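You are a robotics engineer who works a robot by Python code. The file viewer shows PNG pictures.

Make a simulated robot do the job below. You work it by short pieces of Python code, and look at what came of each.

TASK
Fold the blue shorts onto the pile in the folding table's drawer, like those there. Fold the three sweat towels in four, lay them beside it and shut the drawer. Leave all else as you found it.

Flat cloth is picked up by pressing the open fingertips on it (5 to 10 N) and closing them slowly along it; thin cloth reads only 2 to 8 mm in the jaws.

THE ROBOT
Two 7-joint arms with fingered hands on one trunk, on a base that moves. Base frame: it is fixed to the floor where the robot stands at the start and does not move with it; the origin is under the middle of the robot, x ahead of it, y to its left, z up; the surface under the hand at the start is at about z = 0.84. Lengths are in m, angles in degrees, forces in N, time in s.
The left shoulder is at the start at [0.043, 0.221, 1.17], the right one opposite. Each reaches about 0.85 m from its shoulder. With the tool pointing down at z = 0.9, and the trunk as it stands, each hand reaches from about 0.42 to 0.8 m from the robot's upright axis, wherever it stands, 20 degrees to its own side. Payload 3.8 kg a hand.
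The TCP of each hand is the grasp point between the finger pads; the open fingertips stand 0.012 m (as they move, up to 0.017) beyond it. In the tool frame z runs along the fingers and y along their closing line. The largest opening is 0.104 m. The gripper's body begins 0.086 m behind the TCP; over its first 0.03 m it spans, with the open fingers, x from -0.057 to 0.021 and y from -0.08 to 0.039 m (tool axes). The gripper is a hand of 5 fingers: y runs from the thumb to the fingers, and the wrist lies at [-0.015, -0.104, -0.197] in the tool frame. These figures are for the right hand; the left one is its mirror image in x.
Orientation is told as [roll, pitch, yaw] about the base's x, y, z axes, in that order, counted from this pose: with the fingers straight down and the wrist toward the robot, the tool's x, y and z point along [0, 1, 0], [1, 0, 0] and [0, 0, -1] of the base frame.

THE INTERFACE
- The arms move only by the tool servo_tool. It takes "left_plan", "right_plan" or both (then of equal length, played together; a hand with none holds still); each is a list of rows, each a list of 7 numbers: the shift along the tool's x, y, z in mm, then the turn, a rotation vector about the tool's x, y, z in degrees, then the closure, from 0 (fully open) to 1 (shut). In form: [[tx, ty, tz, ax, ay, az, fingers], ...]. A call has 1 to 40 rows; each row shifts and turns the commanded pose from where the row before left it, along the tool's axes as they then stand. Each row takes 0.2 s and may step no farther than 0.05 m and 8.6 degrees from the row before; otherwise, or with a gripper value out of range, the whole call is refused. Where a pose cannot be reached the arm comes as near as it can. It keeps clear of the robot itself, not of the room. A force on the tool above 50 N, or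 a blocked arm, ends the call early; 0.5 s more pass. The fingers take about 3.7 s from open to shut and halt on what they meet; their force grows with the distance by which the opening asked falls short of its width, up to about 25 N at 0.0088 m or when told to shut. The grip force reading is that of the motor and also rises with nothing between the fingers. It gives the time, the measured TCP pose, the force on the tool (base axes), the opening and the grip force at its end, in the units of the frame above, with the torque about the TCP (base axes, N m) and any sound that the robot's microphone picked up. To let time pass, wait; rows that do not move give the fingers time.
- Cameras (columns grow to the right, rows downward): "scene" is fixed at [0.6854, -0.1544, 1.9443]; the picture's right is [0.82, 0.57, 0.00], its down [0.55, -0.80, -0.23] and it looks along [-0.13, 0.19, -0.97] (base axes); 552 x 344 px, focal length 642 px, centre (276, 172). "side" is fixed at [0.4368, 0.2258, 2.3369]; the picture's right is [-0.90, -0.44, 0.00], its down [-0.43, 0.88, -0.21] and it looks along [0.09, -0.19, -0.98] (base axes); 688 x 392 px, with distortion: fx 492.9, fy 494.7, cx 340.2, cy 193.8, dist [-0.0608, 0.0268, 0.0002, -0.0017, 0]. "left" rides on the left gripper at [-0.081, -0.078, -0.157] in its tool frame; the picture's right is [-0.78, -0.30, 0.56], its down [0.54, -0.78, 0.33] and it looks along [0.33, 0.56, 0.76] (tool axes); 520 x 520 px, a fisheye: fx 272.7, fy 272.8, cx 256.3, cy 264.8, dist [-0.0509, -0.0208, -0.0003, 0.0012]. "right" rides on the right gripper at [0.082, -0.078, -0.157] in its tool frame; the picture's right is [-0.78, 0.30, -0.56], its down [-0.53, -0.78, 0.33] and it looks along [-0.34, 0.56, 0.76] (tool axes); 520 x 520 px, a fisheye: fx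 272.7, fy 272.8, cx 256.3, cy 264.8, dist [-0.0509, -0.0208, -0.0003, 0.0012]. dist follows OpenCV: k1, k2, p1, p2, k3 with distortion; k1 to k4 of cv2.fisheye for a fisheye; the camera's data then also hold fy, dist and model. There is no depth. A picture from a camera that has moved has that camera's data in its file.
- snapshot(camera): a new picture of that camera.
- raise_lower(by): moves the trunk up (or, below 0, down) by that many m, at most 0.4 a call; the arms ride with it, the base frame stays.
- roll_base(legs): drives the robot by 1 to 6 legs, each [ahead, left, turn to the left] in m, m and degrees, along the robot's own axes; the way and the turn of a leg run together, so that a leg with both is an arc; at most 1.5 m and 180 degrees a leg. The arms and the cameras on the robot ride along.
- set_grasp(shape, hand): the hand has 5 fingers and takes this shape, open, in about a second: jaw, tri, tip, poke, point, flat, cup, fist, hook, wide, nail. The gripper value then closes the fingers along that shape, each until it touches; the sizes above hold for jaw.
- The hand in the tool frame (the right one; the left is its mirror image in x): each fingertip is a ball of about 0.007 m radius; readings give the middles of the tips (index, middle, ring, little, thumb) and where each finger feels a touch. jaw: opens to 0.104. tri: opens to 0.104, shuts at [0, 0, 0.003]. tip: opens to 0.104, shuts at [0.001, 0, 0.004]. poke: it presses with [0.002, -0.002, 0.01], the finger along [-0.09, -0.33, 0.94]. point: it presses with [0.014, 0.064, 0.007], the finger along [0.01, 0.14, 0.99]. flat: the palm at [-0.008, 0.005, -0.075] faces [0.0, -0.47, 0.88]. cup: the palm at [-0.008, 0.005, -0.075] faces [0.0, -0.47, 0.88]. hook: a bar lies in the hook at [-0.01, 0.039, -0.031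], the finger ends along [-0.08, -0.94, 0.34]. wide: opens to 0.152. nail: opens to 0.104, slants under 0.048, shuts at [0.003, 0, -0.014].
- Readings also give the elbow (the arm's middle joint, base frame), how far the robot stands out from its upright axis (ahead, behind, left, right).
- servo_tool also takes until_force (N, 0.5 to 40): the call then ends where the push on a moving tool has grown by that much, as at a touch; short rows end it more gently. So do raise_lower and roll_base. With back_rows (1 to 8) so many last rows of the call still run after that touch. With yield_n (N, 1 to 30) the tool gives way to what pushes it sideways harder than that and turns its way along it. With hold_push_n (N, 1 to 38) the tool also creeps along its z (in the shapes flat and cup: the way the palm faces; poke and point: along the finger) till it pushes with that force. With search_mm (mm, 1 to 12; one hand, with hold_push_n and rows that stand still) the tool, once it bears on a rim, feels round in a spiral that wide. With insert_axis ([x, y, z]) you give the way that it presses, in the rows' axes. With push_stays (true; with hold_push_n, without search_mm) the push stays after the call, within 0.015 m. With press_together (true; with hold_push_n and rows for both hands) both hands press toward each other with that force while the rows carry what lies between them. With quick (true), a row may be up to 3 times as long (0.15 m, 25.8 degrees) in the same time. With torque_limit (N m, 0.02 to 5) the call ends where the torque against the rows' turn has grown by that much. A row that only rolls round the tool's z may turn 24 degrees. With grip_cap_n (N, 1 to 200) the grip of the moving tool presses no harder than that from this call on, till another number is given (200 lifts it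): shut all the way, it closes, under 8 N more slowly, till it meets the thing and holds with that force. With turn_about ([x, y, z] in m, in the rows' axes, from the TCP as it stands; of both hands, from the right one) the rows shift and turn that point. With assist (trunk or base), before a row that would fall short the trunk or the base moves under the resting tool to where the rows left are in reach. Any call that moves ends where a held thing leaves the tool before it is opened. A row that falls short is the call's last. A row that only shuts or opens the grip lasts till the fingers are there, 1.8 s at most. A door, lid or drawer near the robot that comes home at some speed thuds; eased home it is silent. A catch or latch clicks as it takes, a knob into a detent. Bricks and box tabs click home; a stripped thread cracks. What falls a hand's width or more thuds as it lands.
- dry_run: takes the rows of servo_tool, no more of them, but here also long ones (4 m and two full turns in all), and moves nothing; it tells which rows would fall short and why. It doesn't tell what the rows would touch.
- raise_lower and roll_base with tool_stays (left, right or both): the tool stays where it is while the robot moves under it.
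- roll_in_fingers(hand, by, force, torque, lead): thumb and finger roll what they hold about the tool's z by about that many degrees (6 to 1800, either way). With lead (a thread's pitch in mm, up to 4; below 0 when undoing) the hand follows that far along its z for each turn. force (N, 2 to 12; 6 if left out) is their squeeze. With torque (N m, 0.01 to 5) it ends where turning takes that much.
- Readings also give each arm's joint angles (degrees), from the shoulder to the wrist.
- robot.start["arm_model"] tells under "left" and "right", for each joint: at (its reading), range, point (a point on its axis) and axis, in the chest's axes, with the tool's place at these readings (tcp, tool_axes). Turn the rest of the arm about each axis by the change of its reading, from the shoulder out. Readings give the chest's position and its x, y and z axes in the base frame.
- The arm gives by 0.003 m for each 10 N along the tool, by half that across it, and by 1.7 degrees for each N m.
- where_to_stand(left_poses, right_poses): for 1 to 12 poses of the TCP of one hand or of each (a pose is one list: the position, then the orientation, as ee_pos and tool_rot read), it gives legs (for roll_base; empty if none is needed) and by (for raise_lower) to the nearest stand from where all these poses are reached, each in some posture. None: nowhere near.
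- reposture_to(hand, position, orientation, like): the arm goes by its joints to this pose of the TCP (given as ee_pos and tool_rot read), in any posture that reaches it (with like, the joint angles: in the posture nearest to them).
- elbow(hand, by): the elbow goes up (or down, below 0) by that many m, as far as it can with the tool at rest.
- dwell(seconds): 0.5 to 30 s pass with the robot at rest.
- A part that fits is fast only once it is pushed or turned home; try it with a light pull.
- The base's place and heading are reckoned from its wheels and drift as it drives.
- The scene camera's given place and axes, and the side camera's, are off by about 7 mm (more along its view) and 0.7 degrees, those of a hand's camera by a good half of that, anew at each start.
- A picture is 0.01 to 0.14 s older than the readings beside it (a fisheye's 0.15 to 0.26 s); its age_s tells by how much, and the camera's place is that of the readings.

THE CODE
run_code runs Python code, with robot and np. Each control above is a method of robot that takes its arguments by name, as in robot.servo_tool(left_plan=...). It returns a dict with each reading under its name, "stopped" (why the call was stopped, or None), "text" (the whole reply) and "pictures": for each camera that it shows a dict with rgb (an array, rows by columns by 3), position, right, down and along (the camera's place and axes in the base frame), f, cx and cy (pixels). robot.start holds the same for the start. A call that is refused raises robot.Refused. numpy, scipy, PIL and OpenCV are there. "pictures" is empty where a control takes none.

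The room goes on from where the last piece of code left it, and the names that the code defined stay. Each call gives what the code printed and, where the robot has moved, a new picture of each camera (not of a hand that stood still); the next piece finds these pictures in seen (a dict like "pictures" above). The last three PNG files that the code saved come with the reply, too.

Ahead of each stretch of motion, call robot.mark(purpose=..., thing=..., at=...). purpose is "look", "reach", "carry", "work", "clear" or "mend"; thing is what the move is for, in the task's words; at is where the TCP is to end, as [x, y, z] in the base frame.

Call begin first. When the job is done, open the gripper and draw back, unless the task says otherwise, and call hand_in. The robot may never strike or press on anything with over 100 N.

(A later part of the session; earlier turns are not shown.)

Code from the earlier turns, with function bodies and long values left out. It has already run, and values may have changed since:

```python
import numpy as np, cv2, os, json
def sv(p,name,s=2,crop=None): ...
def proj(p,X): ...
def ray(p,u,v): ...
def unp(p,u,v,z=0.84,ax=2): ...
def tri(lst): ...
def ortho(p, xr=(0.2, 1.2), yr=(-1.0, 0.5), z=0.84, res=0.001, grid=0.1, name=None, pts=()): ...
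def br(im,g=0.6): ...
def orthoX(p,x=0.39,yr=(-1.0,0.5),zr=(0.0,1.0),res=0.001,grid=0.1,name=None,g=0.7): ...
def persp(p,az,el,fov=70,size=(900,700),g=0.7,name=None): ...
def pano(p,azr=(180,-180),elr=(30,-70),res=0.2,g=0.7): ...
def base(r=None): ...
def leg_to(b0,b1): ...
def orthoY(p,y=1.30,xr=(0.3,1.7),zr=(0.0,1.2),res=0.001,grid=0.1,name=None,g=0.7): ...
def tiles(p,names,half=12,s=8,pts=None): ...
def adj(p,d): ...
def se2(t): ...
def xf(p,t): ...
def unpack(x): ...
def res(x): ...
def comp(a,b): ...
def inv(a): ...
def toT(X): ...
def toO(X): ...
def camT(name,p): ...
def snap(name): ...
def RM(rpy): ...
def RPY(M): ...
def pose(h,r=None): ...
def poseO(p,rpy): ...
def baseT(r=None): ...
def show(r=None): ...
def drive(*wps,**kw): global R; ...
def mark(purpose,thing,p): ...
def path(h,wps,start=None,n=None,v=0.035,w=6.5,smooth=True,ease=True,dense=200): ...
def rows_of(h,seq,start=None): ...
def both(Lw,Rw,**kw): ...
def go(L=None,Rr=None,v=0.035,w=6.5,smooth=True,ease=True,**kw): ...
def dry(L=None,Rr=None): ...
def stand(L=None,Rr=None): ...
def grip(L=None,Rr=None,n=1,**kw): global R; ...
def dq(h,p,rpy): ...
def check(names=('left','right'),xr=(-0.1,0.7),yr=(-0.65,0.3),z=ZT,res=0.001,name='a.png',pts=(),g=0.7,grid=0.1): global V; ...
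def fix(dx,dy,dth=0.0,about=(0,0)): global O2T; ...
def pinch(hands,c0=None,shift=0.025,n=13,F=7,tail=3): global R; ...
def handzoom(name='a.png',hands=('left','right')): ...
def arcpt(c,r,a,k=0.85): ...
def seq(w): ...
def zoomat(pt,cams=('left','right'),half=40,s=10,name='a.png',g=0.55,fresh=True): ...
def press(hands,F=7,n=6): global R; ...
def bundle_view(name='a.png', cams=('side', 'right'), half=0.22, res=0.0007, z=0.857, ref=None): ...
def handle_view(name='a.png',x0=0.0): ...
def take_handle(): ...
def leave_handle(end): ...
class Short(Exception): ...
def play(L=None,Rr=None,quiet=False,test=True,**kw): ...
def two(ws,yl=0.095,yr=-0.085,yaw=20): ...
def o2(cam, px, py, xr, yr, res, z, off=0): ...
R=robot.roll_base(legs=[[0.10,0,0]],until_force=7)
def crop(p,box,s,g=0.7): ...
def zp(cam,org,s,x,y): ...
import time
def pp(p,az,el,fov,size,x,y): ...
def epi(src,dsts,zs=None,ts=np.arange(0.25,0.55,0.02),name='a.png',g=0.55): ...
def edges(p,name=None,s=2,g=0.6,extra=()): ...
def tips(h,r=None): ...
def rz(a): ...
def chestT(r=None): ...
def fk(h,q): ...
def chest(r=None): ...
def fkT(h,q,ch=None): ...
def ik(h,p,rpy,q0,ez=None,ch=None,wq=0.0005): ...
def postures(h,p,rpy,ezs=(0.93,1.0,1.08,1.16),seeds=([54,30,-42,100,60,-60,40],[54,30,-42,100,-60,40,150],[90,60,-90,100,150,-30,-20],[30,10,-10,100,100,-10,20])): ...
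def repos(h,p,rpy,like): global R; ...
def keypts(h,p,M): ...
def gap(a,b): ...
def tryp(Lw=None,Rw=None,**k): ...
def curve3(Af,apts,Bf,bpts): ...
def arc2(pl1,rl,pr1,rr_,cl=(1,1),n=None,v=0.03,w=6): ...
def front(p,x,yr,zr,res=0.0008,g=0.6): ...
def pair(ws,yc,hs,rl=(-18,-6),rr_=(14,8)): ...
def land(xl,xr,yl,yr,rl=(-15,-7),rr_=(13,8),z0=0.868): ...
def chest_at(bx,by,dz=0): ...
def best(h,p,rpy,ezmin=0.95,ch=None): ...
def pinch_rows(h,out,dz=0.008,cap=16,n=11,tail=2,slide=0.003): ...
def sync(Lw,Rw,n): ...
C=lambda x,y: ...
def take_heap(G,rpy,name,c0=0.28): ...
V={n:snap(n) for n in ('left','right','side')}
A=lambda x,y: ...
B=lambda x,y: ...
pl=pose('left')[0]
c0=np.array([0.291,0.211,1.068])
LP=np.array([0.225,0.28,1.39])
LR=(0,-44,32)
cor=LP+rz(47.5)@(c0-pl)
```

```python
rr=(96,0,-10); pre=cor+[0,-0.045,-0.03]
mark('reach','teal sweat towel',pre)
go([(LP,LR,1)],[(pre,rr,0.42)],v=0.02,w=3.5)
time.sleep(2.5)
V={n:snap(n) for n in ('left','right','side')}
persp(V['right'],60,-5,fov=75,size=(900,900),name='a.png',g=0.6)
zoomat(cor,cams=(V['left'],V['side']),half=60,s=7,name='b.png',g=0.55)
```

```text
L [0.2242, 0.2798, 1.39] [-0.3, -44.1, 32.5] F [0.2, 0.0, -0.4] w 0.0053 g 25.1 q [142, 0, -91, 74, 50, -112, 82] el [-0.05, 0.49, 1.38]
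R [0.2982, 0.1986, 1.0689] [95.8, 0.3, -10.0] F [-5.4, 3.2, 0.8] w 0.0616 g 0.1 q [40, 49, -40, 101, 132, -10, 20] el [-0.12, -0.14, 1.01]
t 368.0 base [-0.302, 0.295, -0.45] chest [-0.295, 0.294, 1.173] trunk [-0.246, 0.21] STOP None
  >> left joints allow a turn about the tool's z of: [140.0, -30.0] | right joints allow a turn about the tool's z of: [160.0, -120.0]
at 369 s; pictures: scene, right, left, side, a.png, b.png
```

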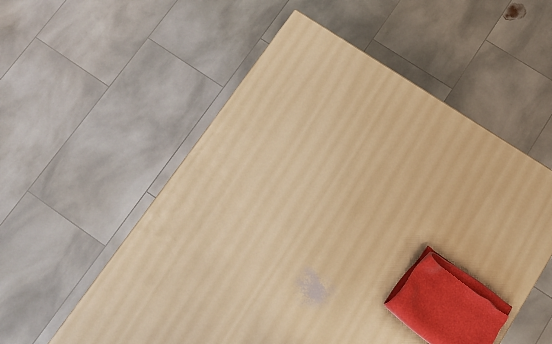

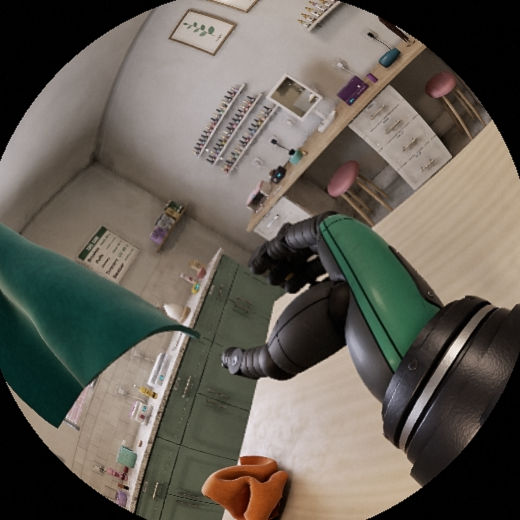

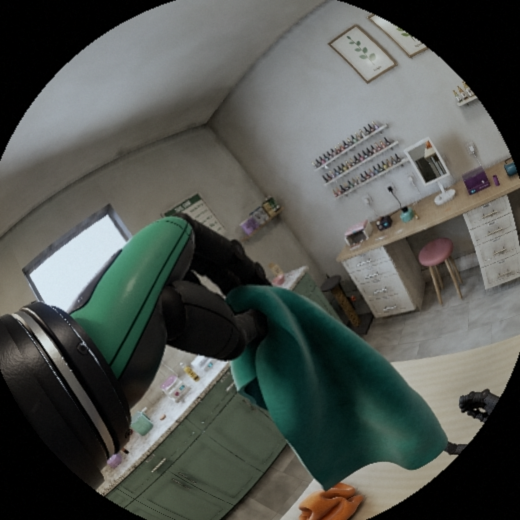

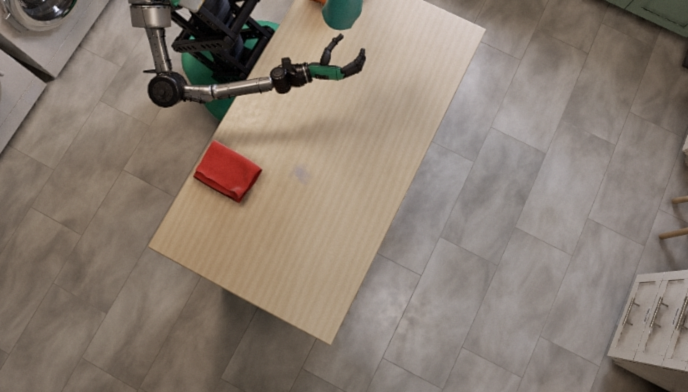

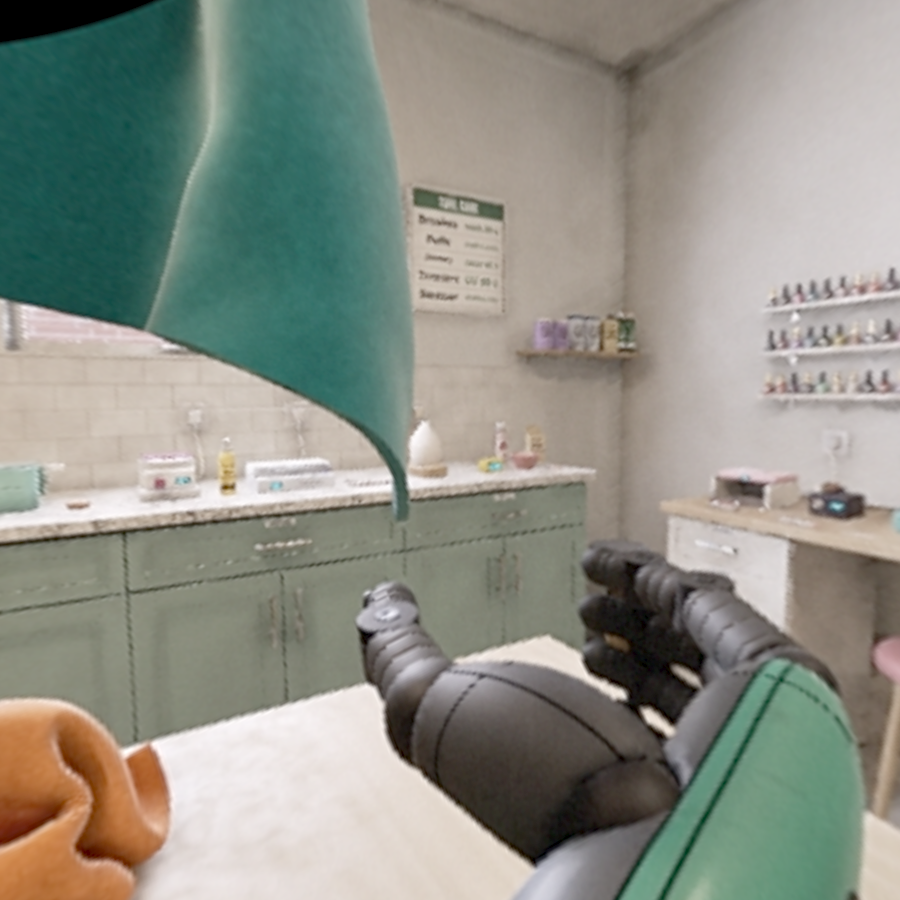

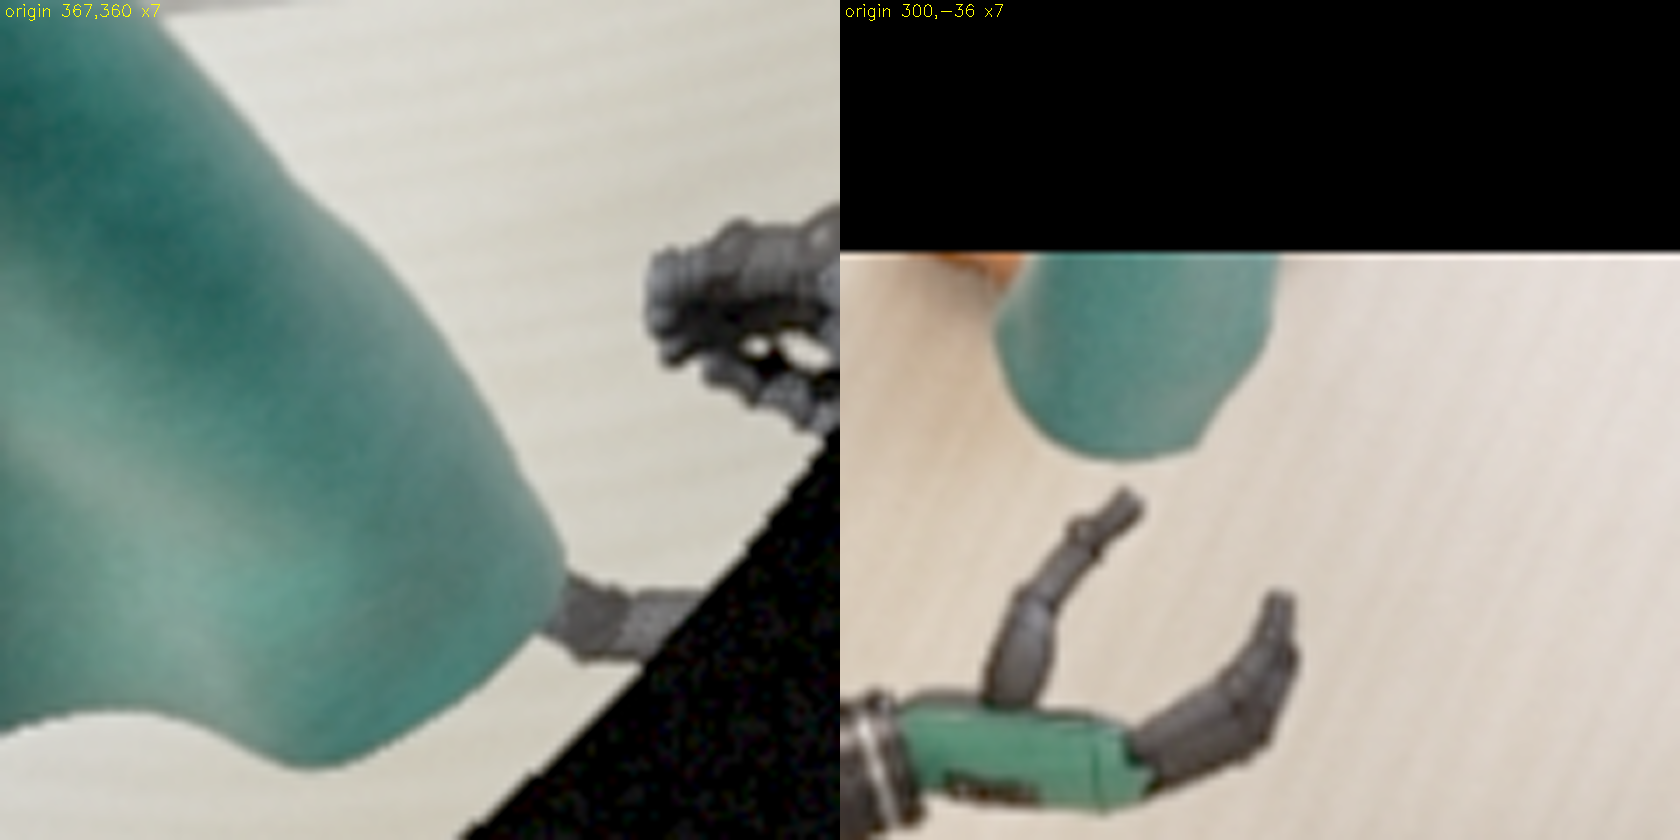

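```python
A=lambda x,y:pp(V['right'],60,-5,75,(900,900),x,y)
C=lambda x,y:zp(V['side'],(300,-36),7,x-840,y)
print((proj(V['side'],tips('right'))-[300,-36]+0.5)*7+[840,0])
print(tri([A(401,520),C(1197,446)]))
V2={n:snap(n) for n in ('right','side')}
persp(V2['right'],60,-5,fov=75,size=(900,900),name='a.png',g=0.6)
zoomat(cor,cams=(V2['side'],),half=60,s=7,name='b.png',g=0.55)
```

```text
[[1288.20722998  588.76657247]
 [1292.80985884  606.74418248]
 [1285.00409357  630.49191444]
 [1272.84148637  671.82942782]
 [1138.95603581  492.09913796]]
(array([0.27710351, 0.22543379, 1.09306237]), [2.324359284526617, 0.6382381482633486])
at 369 s; pictures: a.png, b.png
```

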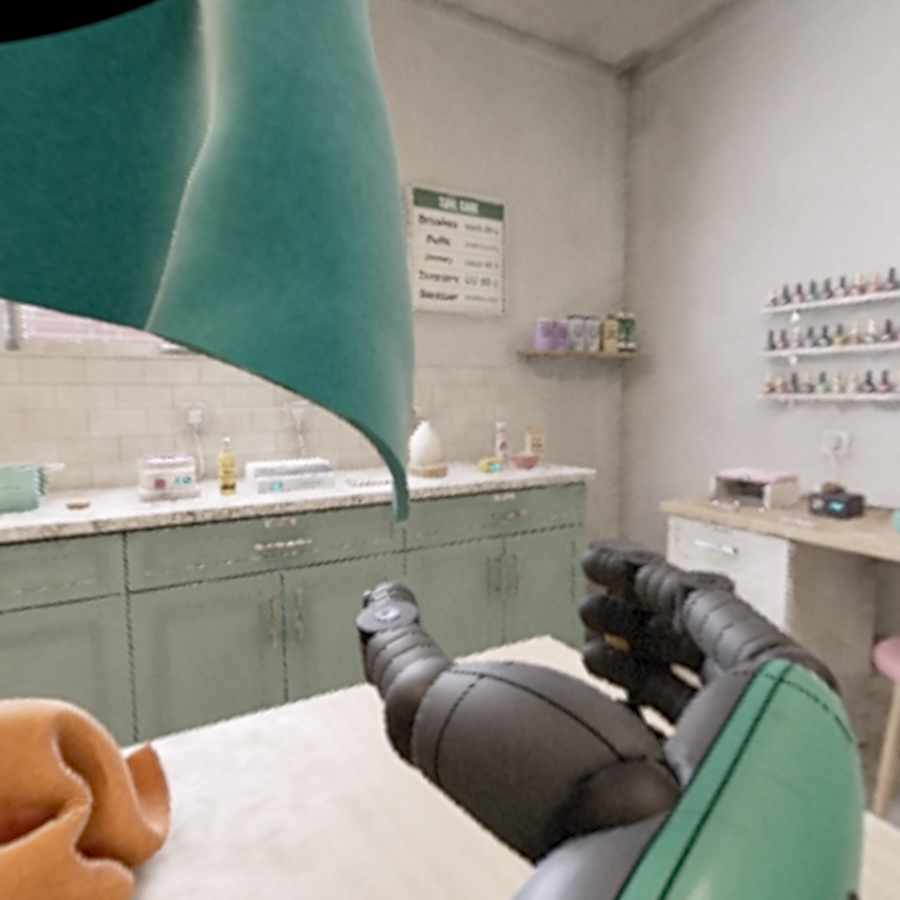

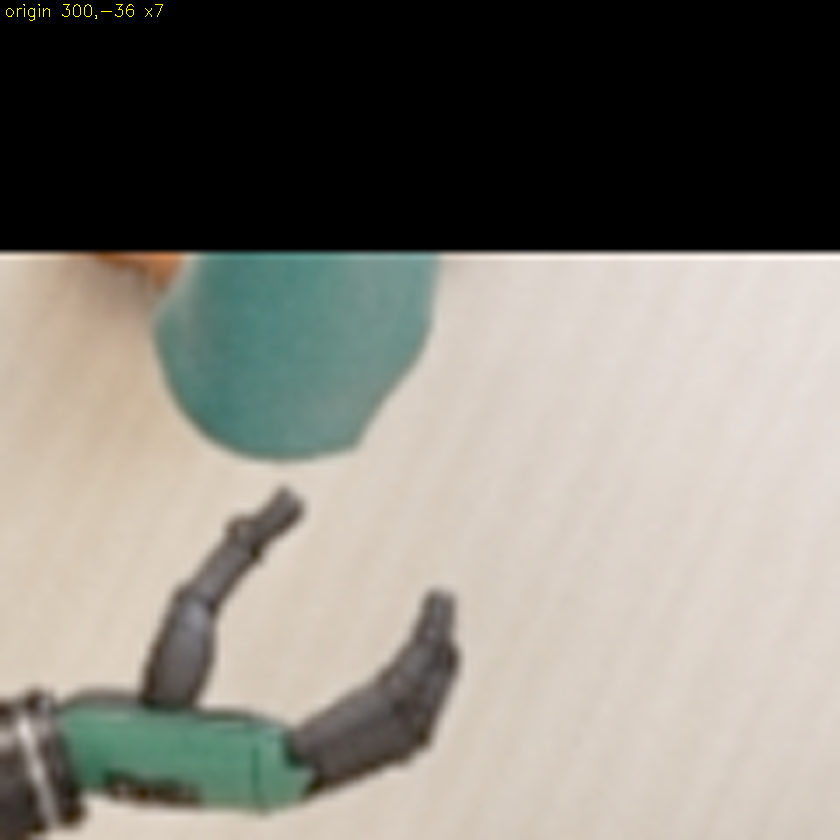

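```python
X1,e=tri([A(401,520),C(1206,434)]); print(X1,e)
old=np.array([[0.270,0.168,1.079],[0.335,0.288,1.048]])+[-0.003,0.002,0]
new=pose('left')[0]+(old-pl)@rz(48).T
d1=new[1]-new[0]; d1/=np.linalg.norm(d1); o2_=np.array(V['right']['position']); d2=ray(*A(401,520)); d2/=np.linalg.norm(d2)
t=np.linalg.lstsq(np.stack([d1,-d2],1),o2_-new[0],rcond=None)[0]; print(new[0]+t[0]*d1,o2_+t[1]*d2)
```

```text
[0.2787444  0.23143413 1.09233695] [0.6936166664215473, 0.19621955959843485]
[0.29029131 0.25946001 1.09544618] [0.29040793 0.25738307 1.08665837]
at 369 s; pictures: none, as the robot has not moved
```

```python
g=np.array([0.283,0.236,1.114]); rr=(96,0,-14)
mark('reach','teal sweat towel',g)
s=path('right',[((0.286,0.226,1.085),rr,0.44),(g,rr,0.52)],v=0.02)
s+=seq([(g,rr,c) for c in np.linspace(0.59,1,7)]+[(g,rr,1)]*2)
play(None,s)
print(R['right_fingertips'])
V={n:snap(n) for n in ('left','right','side')}
zoomat(g,cams=(V['side'],V['right']),half=60,s=7,name='a.png',g=0.5)
```

```text
L [0.2248, 0.2795, 1.3895] [-0.3, -44.1, 32.3] F [0.0, -0.3, -0.8] w 0.0053 g 25.2 q [142, 0, -91, 74, 50, -112, 82] el [-0.05, 0.49, 1.38]
R [0.2828, 0.2361, 1.1137] [96.1, -0.4, -14.0] F [-5.3, 3.3, 0.7] w 0.0 g 25.1 q [63, 57, -66, 111, 142, 11, 23] el [-0.1, -0.16, 1.08]
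t 375.3 base [-0.302, 0.295, -0.45] chest [-0.295, 0.294, 1.173] trunk [-0.246, 0.21] STOP None
  >> left_mean force: [-0.09, 0.25, -0.8] | right_mean force: [5.12, -3.48, 0.76] | right joints allow a turn about the tool's z of: [170.0, -10.0]
[[0.0062, 0.0056, 0.0043], [-0.0134, 0.004, 0.0052], [-0.0276, 0.0002, 0.0006], [-0.0419, 0.0011, -0.012], [0.0008, -0.0083, 0.0037]]
at 376 s; pictures: scene, right, side, a.png
```

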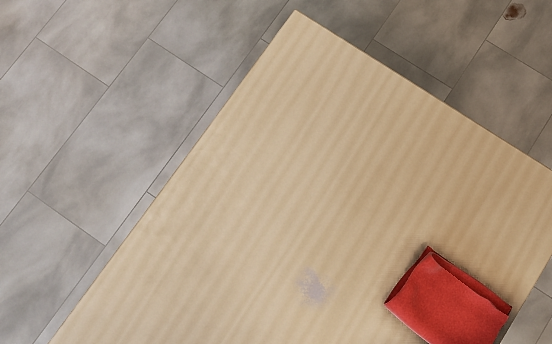

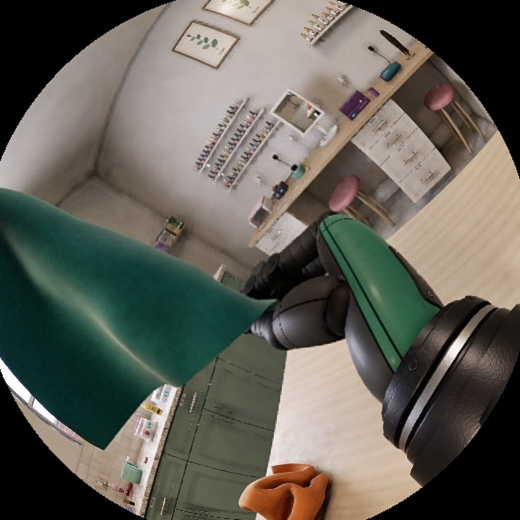

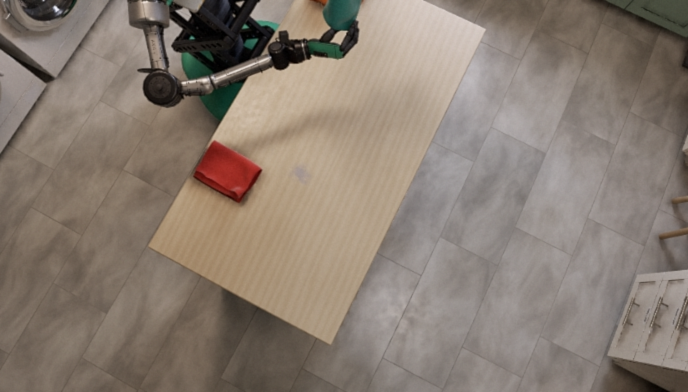

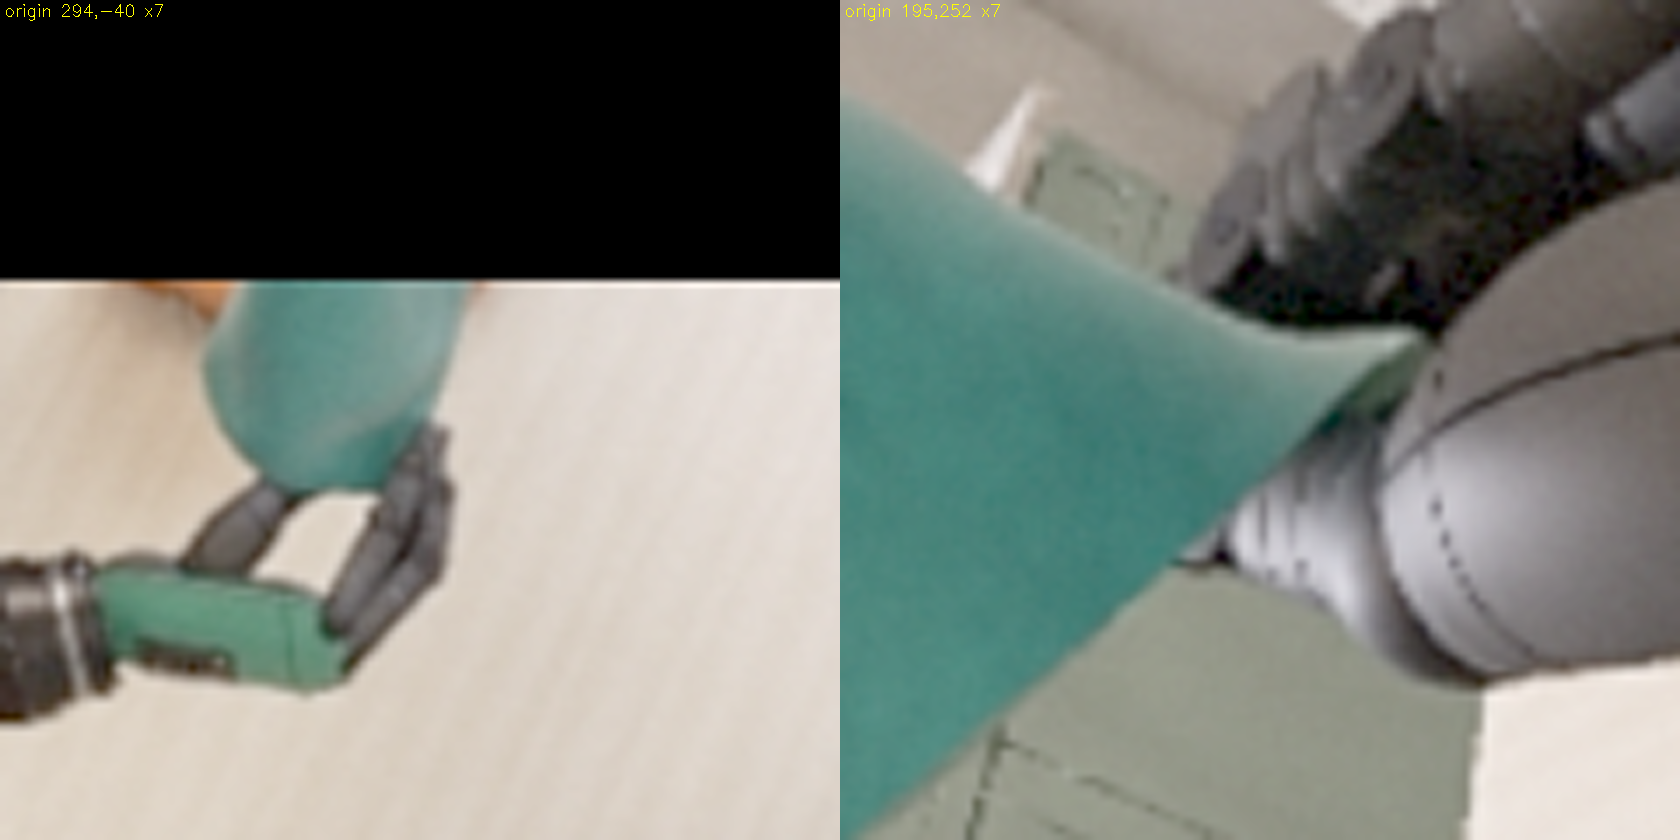

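```python
g2=np.array([0.275,0.216,1.116])
mark('mend','teal sweat towel',g2)
play(None,seq([(g+(g2-g)*t,rr,c) for t,c in zip([0,0.1,0.3,0.6,0.85,1,1],[0.93,0.87,0.81,0.75,0.69,0.64,0.62])]))
time.sleep(0.8)
Vp=V2; V={n:snap(n) for n in ('left','right','side')}
zoomat(g2,cams=(V['side'],V['right']),half=60,s=7,name='a.png',g=0.5)
print((proj(V['right'],tips('right'))-(np.round(proj(V['right'],g2))-60)+0.5)*7+[840,0])
```

```text
L [0.2248, 0.2795, 1.3895] [-0.3, -44.1, 32.3] F [0.1, -0.2, -0.8] w 0.0053 g 25.0 q [142, 0, -91, 74, 50, -112, 82] el [-0.05, 0.49, 1.38]
R [0.2748, 0.2157, 1.1161] [96.0, 0.3, -14.0] F [-5.1, 2.9, 1.1] w 0.0395 g 0.1 q [61, 61, -64, 113, 141, 9, 25] el [-0.12, -0.17, 1.08]
t 378.1 base [-0.302, 0.295, -0.45] chest [-0.295, 0.294, 1.173] trunk [-0.246, 0.21] STOP None
  >> right joints allow a turn about the tool's z of: [10.0, -10.0]
[[1272.7012001   185.76665427]
 [1390.22528514  265.29303376]
 [1527.05658478  319.26696897]
 [1688.25804497  354.513656  ]
 [1164.49861052  675.29312554]]
at 379 s; pictures: scene, right, side, a.png
```

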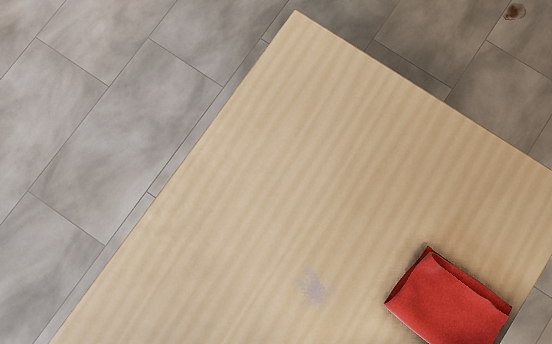

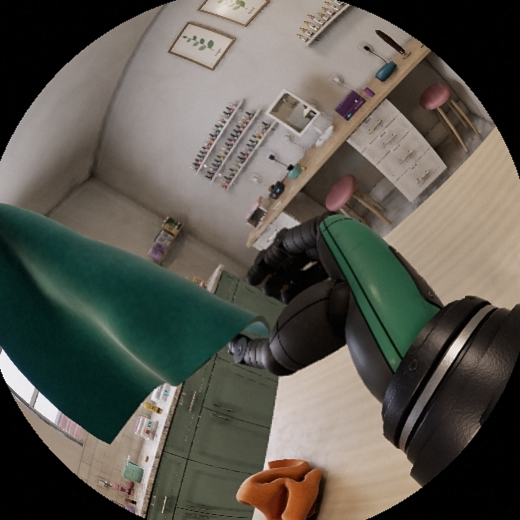

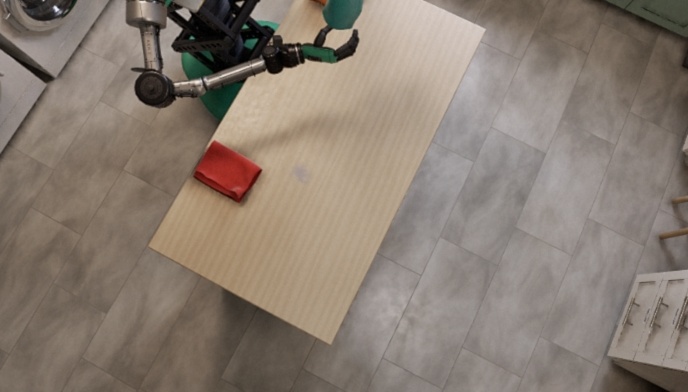

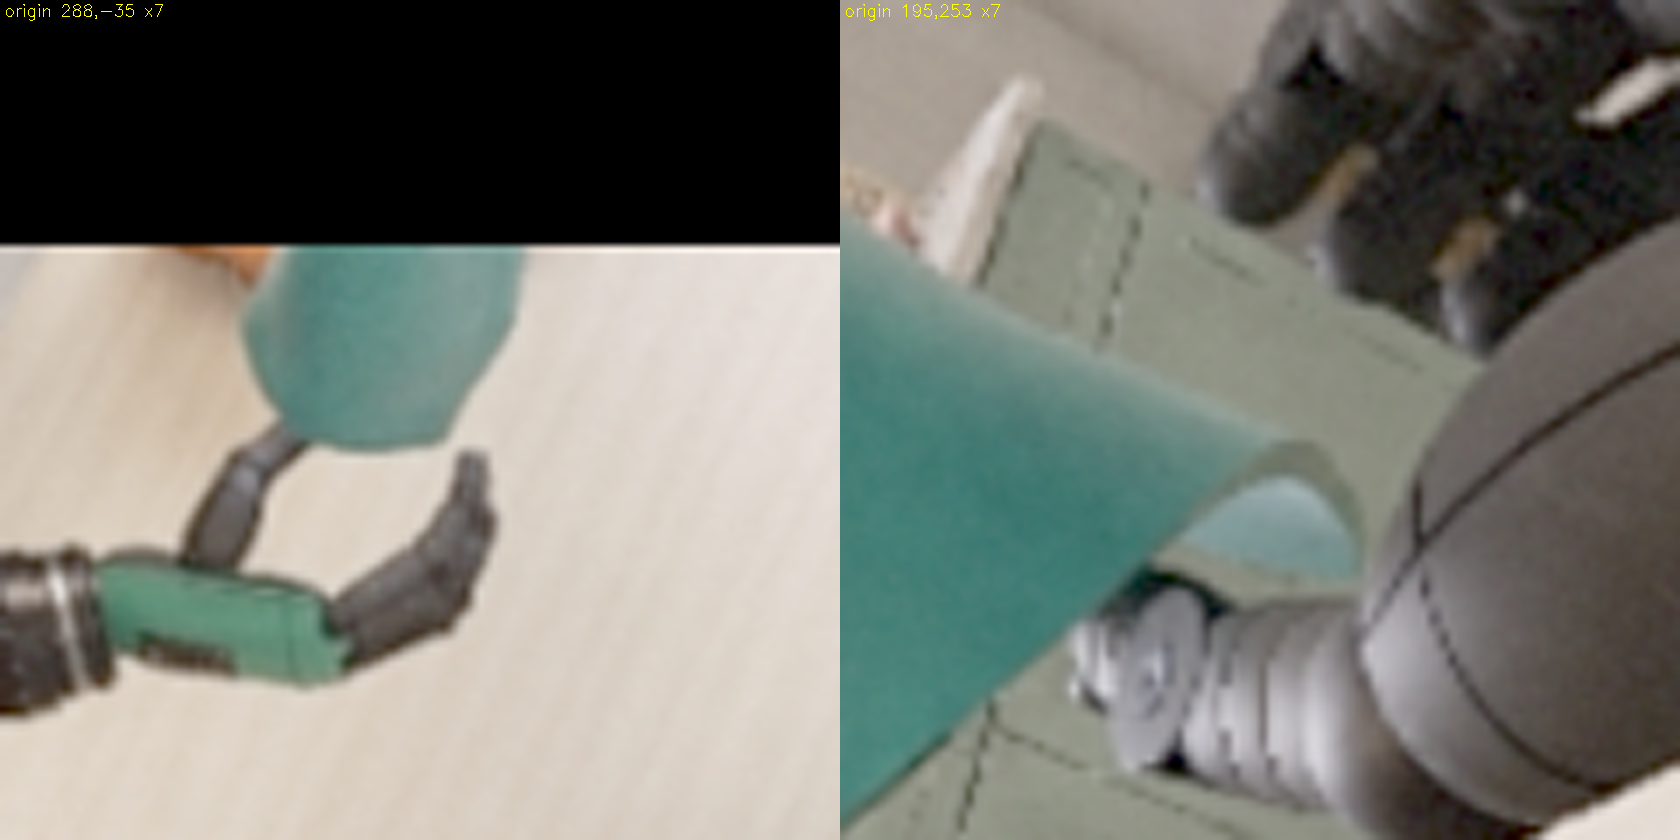

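```python
B=lambda x,y:zp(V['right'],(195,253),7,x-840,y)
C=lambda x,y:zp(V['side'],(288,-35),7,x,y)
Ap=lambda x,y:pp(Vp['right'],60,-5,75,(900,900),x,y)
print((proj(V['side'],tips('right'))-[288,-35]+0.5)*7)
print(tri([B(1356,578),C(456,425)]),tri([B(1356,578),Ap(401,520)]))
print(tips('right').round(3))
for y in (0.20,0.215,0.23,0.245): print(unp(*B(1190,548),y,ax=1).round(3),unp(*B(1290,455),y-0.02,ax=1).round(3))
```

```text
[[483.03513636 447.81734933]
 [484.49476059 467.35260191]
 [481.74309965 496.47772612]
 [463.31626441 534.64799659]
 [375.1758237  374.67854926]]
(array([0.27912256, 0.23618342, 1.08934917]), [2.026564899145539, 0.6075483308786568]) (array([0.28025037, 0.2382899 , 1.09028364]), [1.6673921602777964, 1.7681142605818099])
[[0.302 0.212 1.123]
 [0.302 0.214 1.106]
 [0.303 0.212 1.088]
 [0.301 0.202 1.072]
 [0.248 0.225 1.116]]
[0.246 0.2   1.127] [0.244 0.18  1.13 ]
[0.256 0.215 1.121] [0.256 0.195 1.122]
[0.267 0.23  1.114] [0.268 0.21  1.115]
[0.277 0.245 1.108] [0.28  0.225 1.108]
at 379 s; pictures: none, as the robot has not moved
```

```python
Co=lambda x,y:C(x+10,y-8)
print('short'); curve3(B,[(1355,530),(1330,480),(1290,450),(1230,490),(1150,560),(1050,645)],Co,[(447,437),(410,445),(370,450),(330,445),(295,425),(265,390),(245,340)])
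print('short2'); curve3(B,[(1355,530),(1330,480),(1290,450),(1230,490),(1150,560)],Ap,[(401,520),(399,490),(390,460),(370,435),(335,412),(280,385),(200,352),(148,330)])
print('long'); curve3(B,[(1300,570),(1250,560),(1190,548)],Co,[(447,437),(460,405),(480,375),(505,345),(520,310)])
```

```text
short
(1355, 530) [346. 447.] [0.254 0.198 1.113] [0. 0.]
(1330, 480) [348. 447.] [0.256 0.196 1.118] [0. 0.]
(1290, 450) [333. 445.] [0.252 0.19  1.125] [0. 0.]
(1230, 490) [310. 433.] [0.244 0.187 1.131] [0.1 0. ]
(1150, 560) [288. 417.] [0.234 0.187 1.136] [0.2 0. ]
(1050, 645) [270. 396.] [0.225 0.189 1.141] [0. 0.]
short2
(1355, 530) [300. 395.] [0.223 0.158 1.135] [0. 0.]
(1330, 480) [394. 473.] [0.264 0.205 1.113] [0. 0.]
(1290, 450) [371. 436.] [0.25  0.188 1.126] [1.3 1.3]
(1230, 490) [387. 456.] [0.267 0.219 1.116] [0. 0.]
(1150, 560) [323. 406.] [0.24  0.195 1.133] [0. 0.]
long
(1300, 570) [459. 408.] [0.281 0.244 1.094] [0. 0.]
(1250, 560) [467. 394.] [0.282 0.249 1.098] [0.1 0. ]
(1190, 548) [479. 377.] [0.284 0.255 1.104] [0. 0.]
at 379 s; pictures: none, as the robot has not moved
```

```python
g=np.array([0.276,0.228,1.118]); rr=(96,0,-18)
mark('mend','teal sweat towel',g)
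play(None,seq([((0.275,0.222,1.117),(96,0,-16),0.67),(g,rr,0.73)]+[(g,rr,c) for c in np.linspace(0.79,1,5)]+[(g,rr,1)]*2))
print(R['right_fingertips'])
Lw=[((0.25,0.38,1.34),(-28,-28,18),1),((0.26,0.42,1.26),(-50,-16,10),1)]
Rw=[((0.28,0.20,1.17),(78,-5,-12),1),((0.285,0.20,1.27),(55,-15,-8),1)]
a,b=sync(Lw,Rw,13); print(gap(a,b))
mark('work','teal sweat towel',b[-1][0])
play(a,b)
handzoom('a.png')
```

```text
L [0.2248, 0.2795, 1.3896] [-0.3, -44.1, 32.3] F [0.0, -0.3, -0.8] w 0.0053 g 25.1 q [142, 0, -91, 74, 50, -112, 82] el [-0.05, 0.49, 1.38]
R [0.2764, 0.2291, 1.1184] [96.0, -0.2, -18.2] F [-5.1, 2.8, 0.7] w 0.0049 g 24.5 q [67, 60, -71, 115, 147, 19, 20] el [-0.1, -0.17, 1.09]
t 382.7 base [-0.302, 0.295, -0.45] chest [-0.295, 0.294, 1.173] trunk [-0.246, 0.21] STOP None
  >> left_mean force: [-0.03, 0.24, -0.77] | right_mean force: [5.03, -3.06, 0.75] | right joints allow a turn about the tool's z of: [10.0, -10.0]
[[0.0064, 0.0099, 0.0037], [-0.0092, 0.0114, 0.0029], [-0.0273, 0.0058, -0.0001], [-0.0426, 0.0072, -0.0119], [0.0001, -0.0053, 0.0016]]
([0.27, 0.27, 0.27, 0.26, 0.26, 0.25, 0.24, 0.24, 0.23, 0.22, 0.22, 0.22, 0.22], [0.28, 0.27, 0.27, 0.26, 0.26, 0.25, 0.24, 0.24, 0.23, 0.22, 0.22, 0.22, 0.22])
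L [0.2598, 0.4204, 1.2608] [-50.1, -16.2, 10.3] F [0.1, -0.1, -0.6] w 0.0046 g 25.3 q [109, 66, -74, 112, 78, -46, 78] el [-0.11, 0.77, 1.21]
R [0.2855, 0.2001, 1.2694] [54.8, -14.9, -8.2] F [-1.9, 1.8, 0.0] w 0.0042 g 25.0 q [162, 45, -143, 104, 125, -11, 60] el [-0.14, -0.12, 1.36]
t 386.0 base [-0.302, 0.295, -0.45] chest [-0.295, 0.294, 1.174] trunk [-0.246, 0.21] STOP None
  >> left joints allow a turn about the tool's z of: [30.0, -140.0] | right joints allow a turn about the tool's z of: [140.0, -140.0]
at 386 s; pictures: scene, right, left, side, a.png
```

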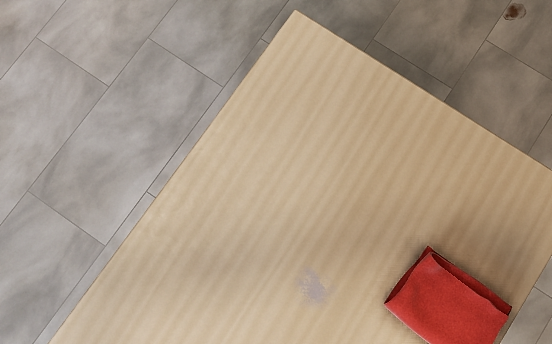

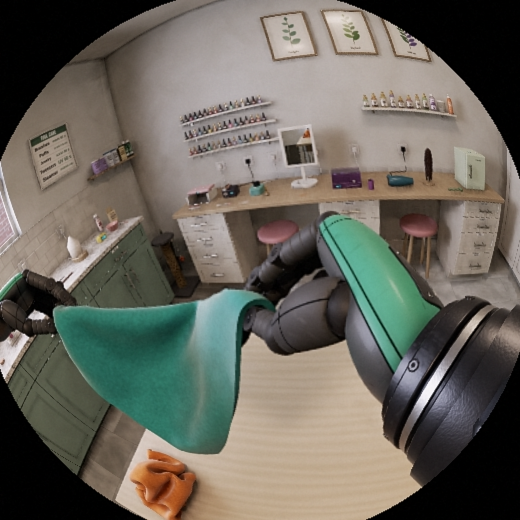

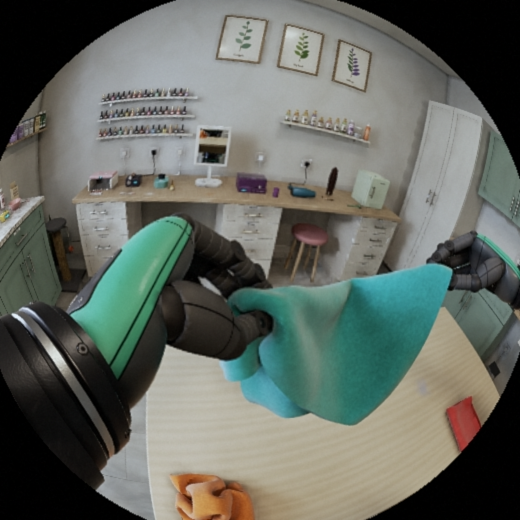

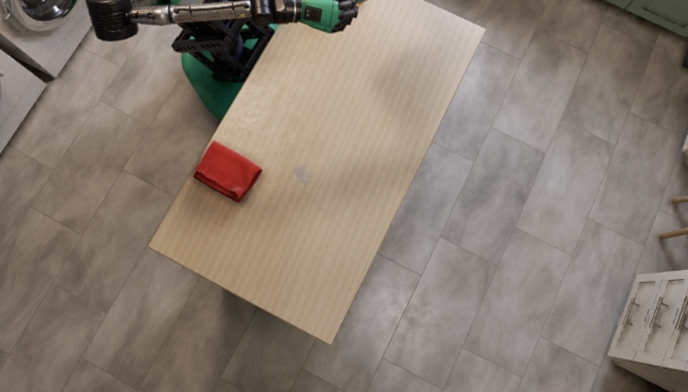

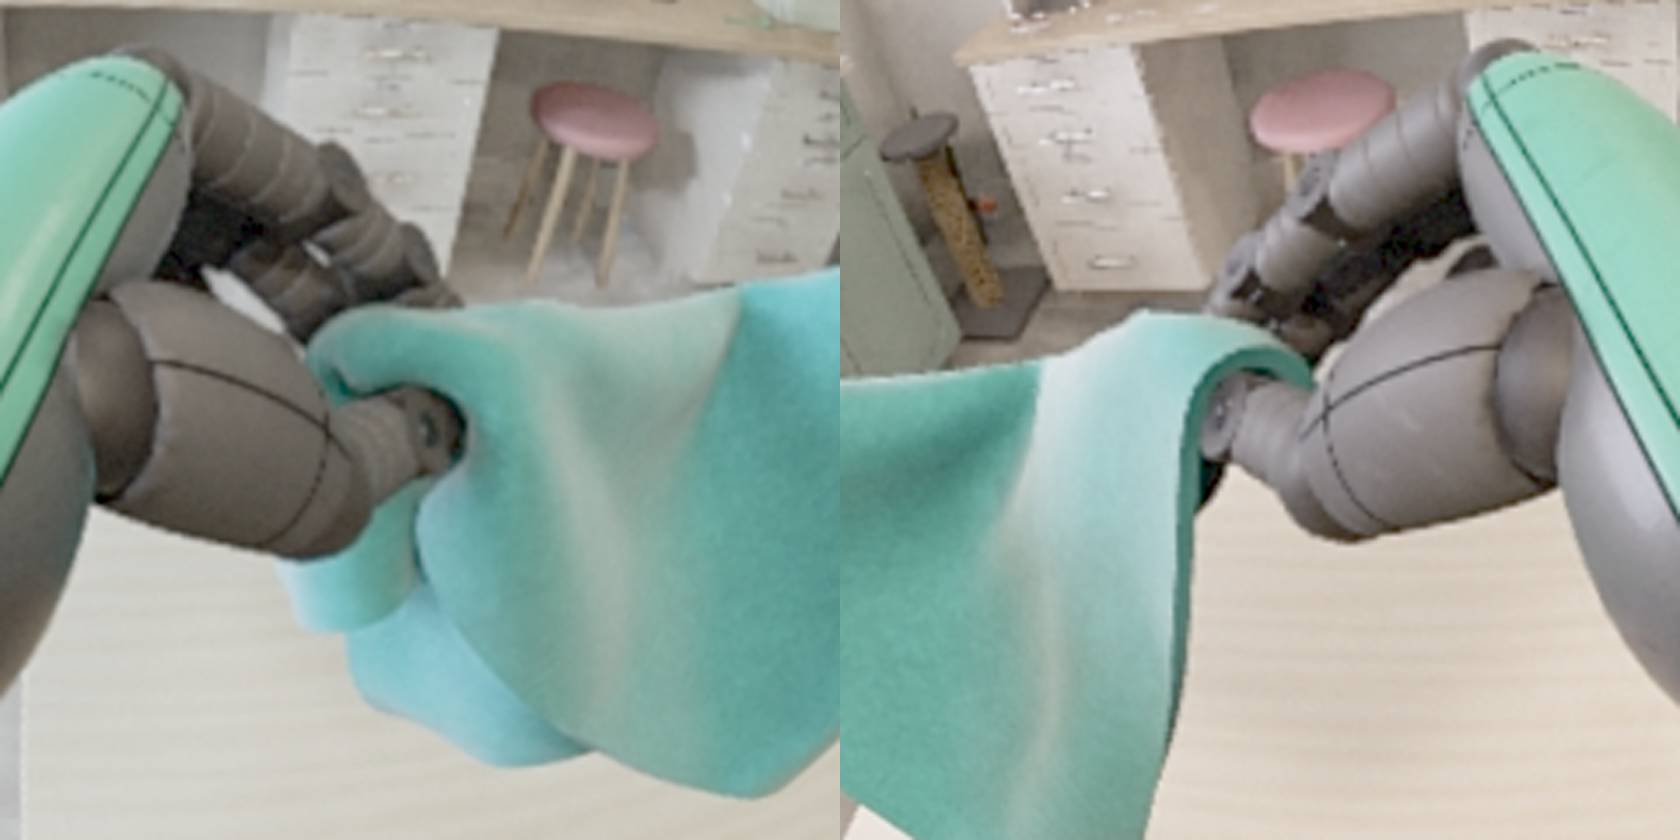

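```python
Lw=[((0.27,0.39,1.21),(-58,-10,8),1),((0.27,0.37,1.17),(-62,-6,8),0.72),((0.245,0.385,1.15),(-66,-2,10),0.5),((0.22,0.37,1.16),(-70,0,14),0.5)]
Rw=[((0.30,0.215,1.31),(46,-20,-16),1),((0.315,0.22,1.325),(40,-24,-27),1),((0.325,0.22,1.33),(38,-25,-37),1),((0.33,0.22,1.33),(38,-25,-45),1)]
a,b=sync(Lw,Rw,17); 
cl=np.r_[np.ones(4),np.linspace(0.94,0.5,9),0.5*np.ones(4)]
a=[(p,M,float(c)) for (p,M,_),c in zip(a,cl)]
print(gap(a,b))
mark('work','teal sweat towel',b[-1][0])
play(a,b)
time.sleep(2.5)
V={n:snap(n) for n in ('left','right','side')}
persp(V['left'],-50,-12,fov=85,size=(900,1100),name='a.png',g=0.6)
zoomat((0.28,0.23,1.2),cams=(V['right'],),half=130,s=4,name='b.png',g=0.55)
```

```text
([0.21, 0.21, 0.2, 0.2, 0.2, 0.21, 0.21, 0.22, 0.23, 0.24, 0.25, 0.26, 0.26, 0.26, 0.26, 0.26, 0.25], [0.21, 0.21, 0.2, 0.2, 0.2, 0.21, 0.21, 0.22, 0.23, 0.24, 0.25, 0.26, 0.26, 0.26, 0.26, 0.26, 0.25])
L [0.2192, 0.3702, 1.1592] [-70.0, 0.2, 13.7] F [0.4, 0.1, -0.4] w 0.0505 g 0.1 q [90, 72, -75, 127, 57, -30, 116] el [-0.13, 0.78, 1.16]
R [0.3299, 0.22, 1.3302] [38.4, -25.0, -45.1] F [-1.6, 0.2, 0.4] w 0.0034 g 24.7 q [156, 20, -124, 89, 74, -64, 120] el [-0.1, -0.01, 1.4]
t 390.2 base [-0.302, 0.295, -0.45] chest [-0.295, 0.294, 1.174] trunk [-0.246, 0.21] STOP None
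  >> left joints allow a turn about the tool's z of: [360.0, -140.0] | right joints allow a turn about the tool's z of: [80.0, -60.0]
at 393 s; pictures: scene, right, left, side, a.png, b.png
```

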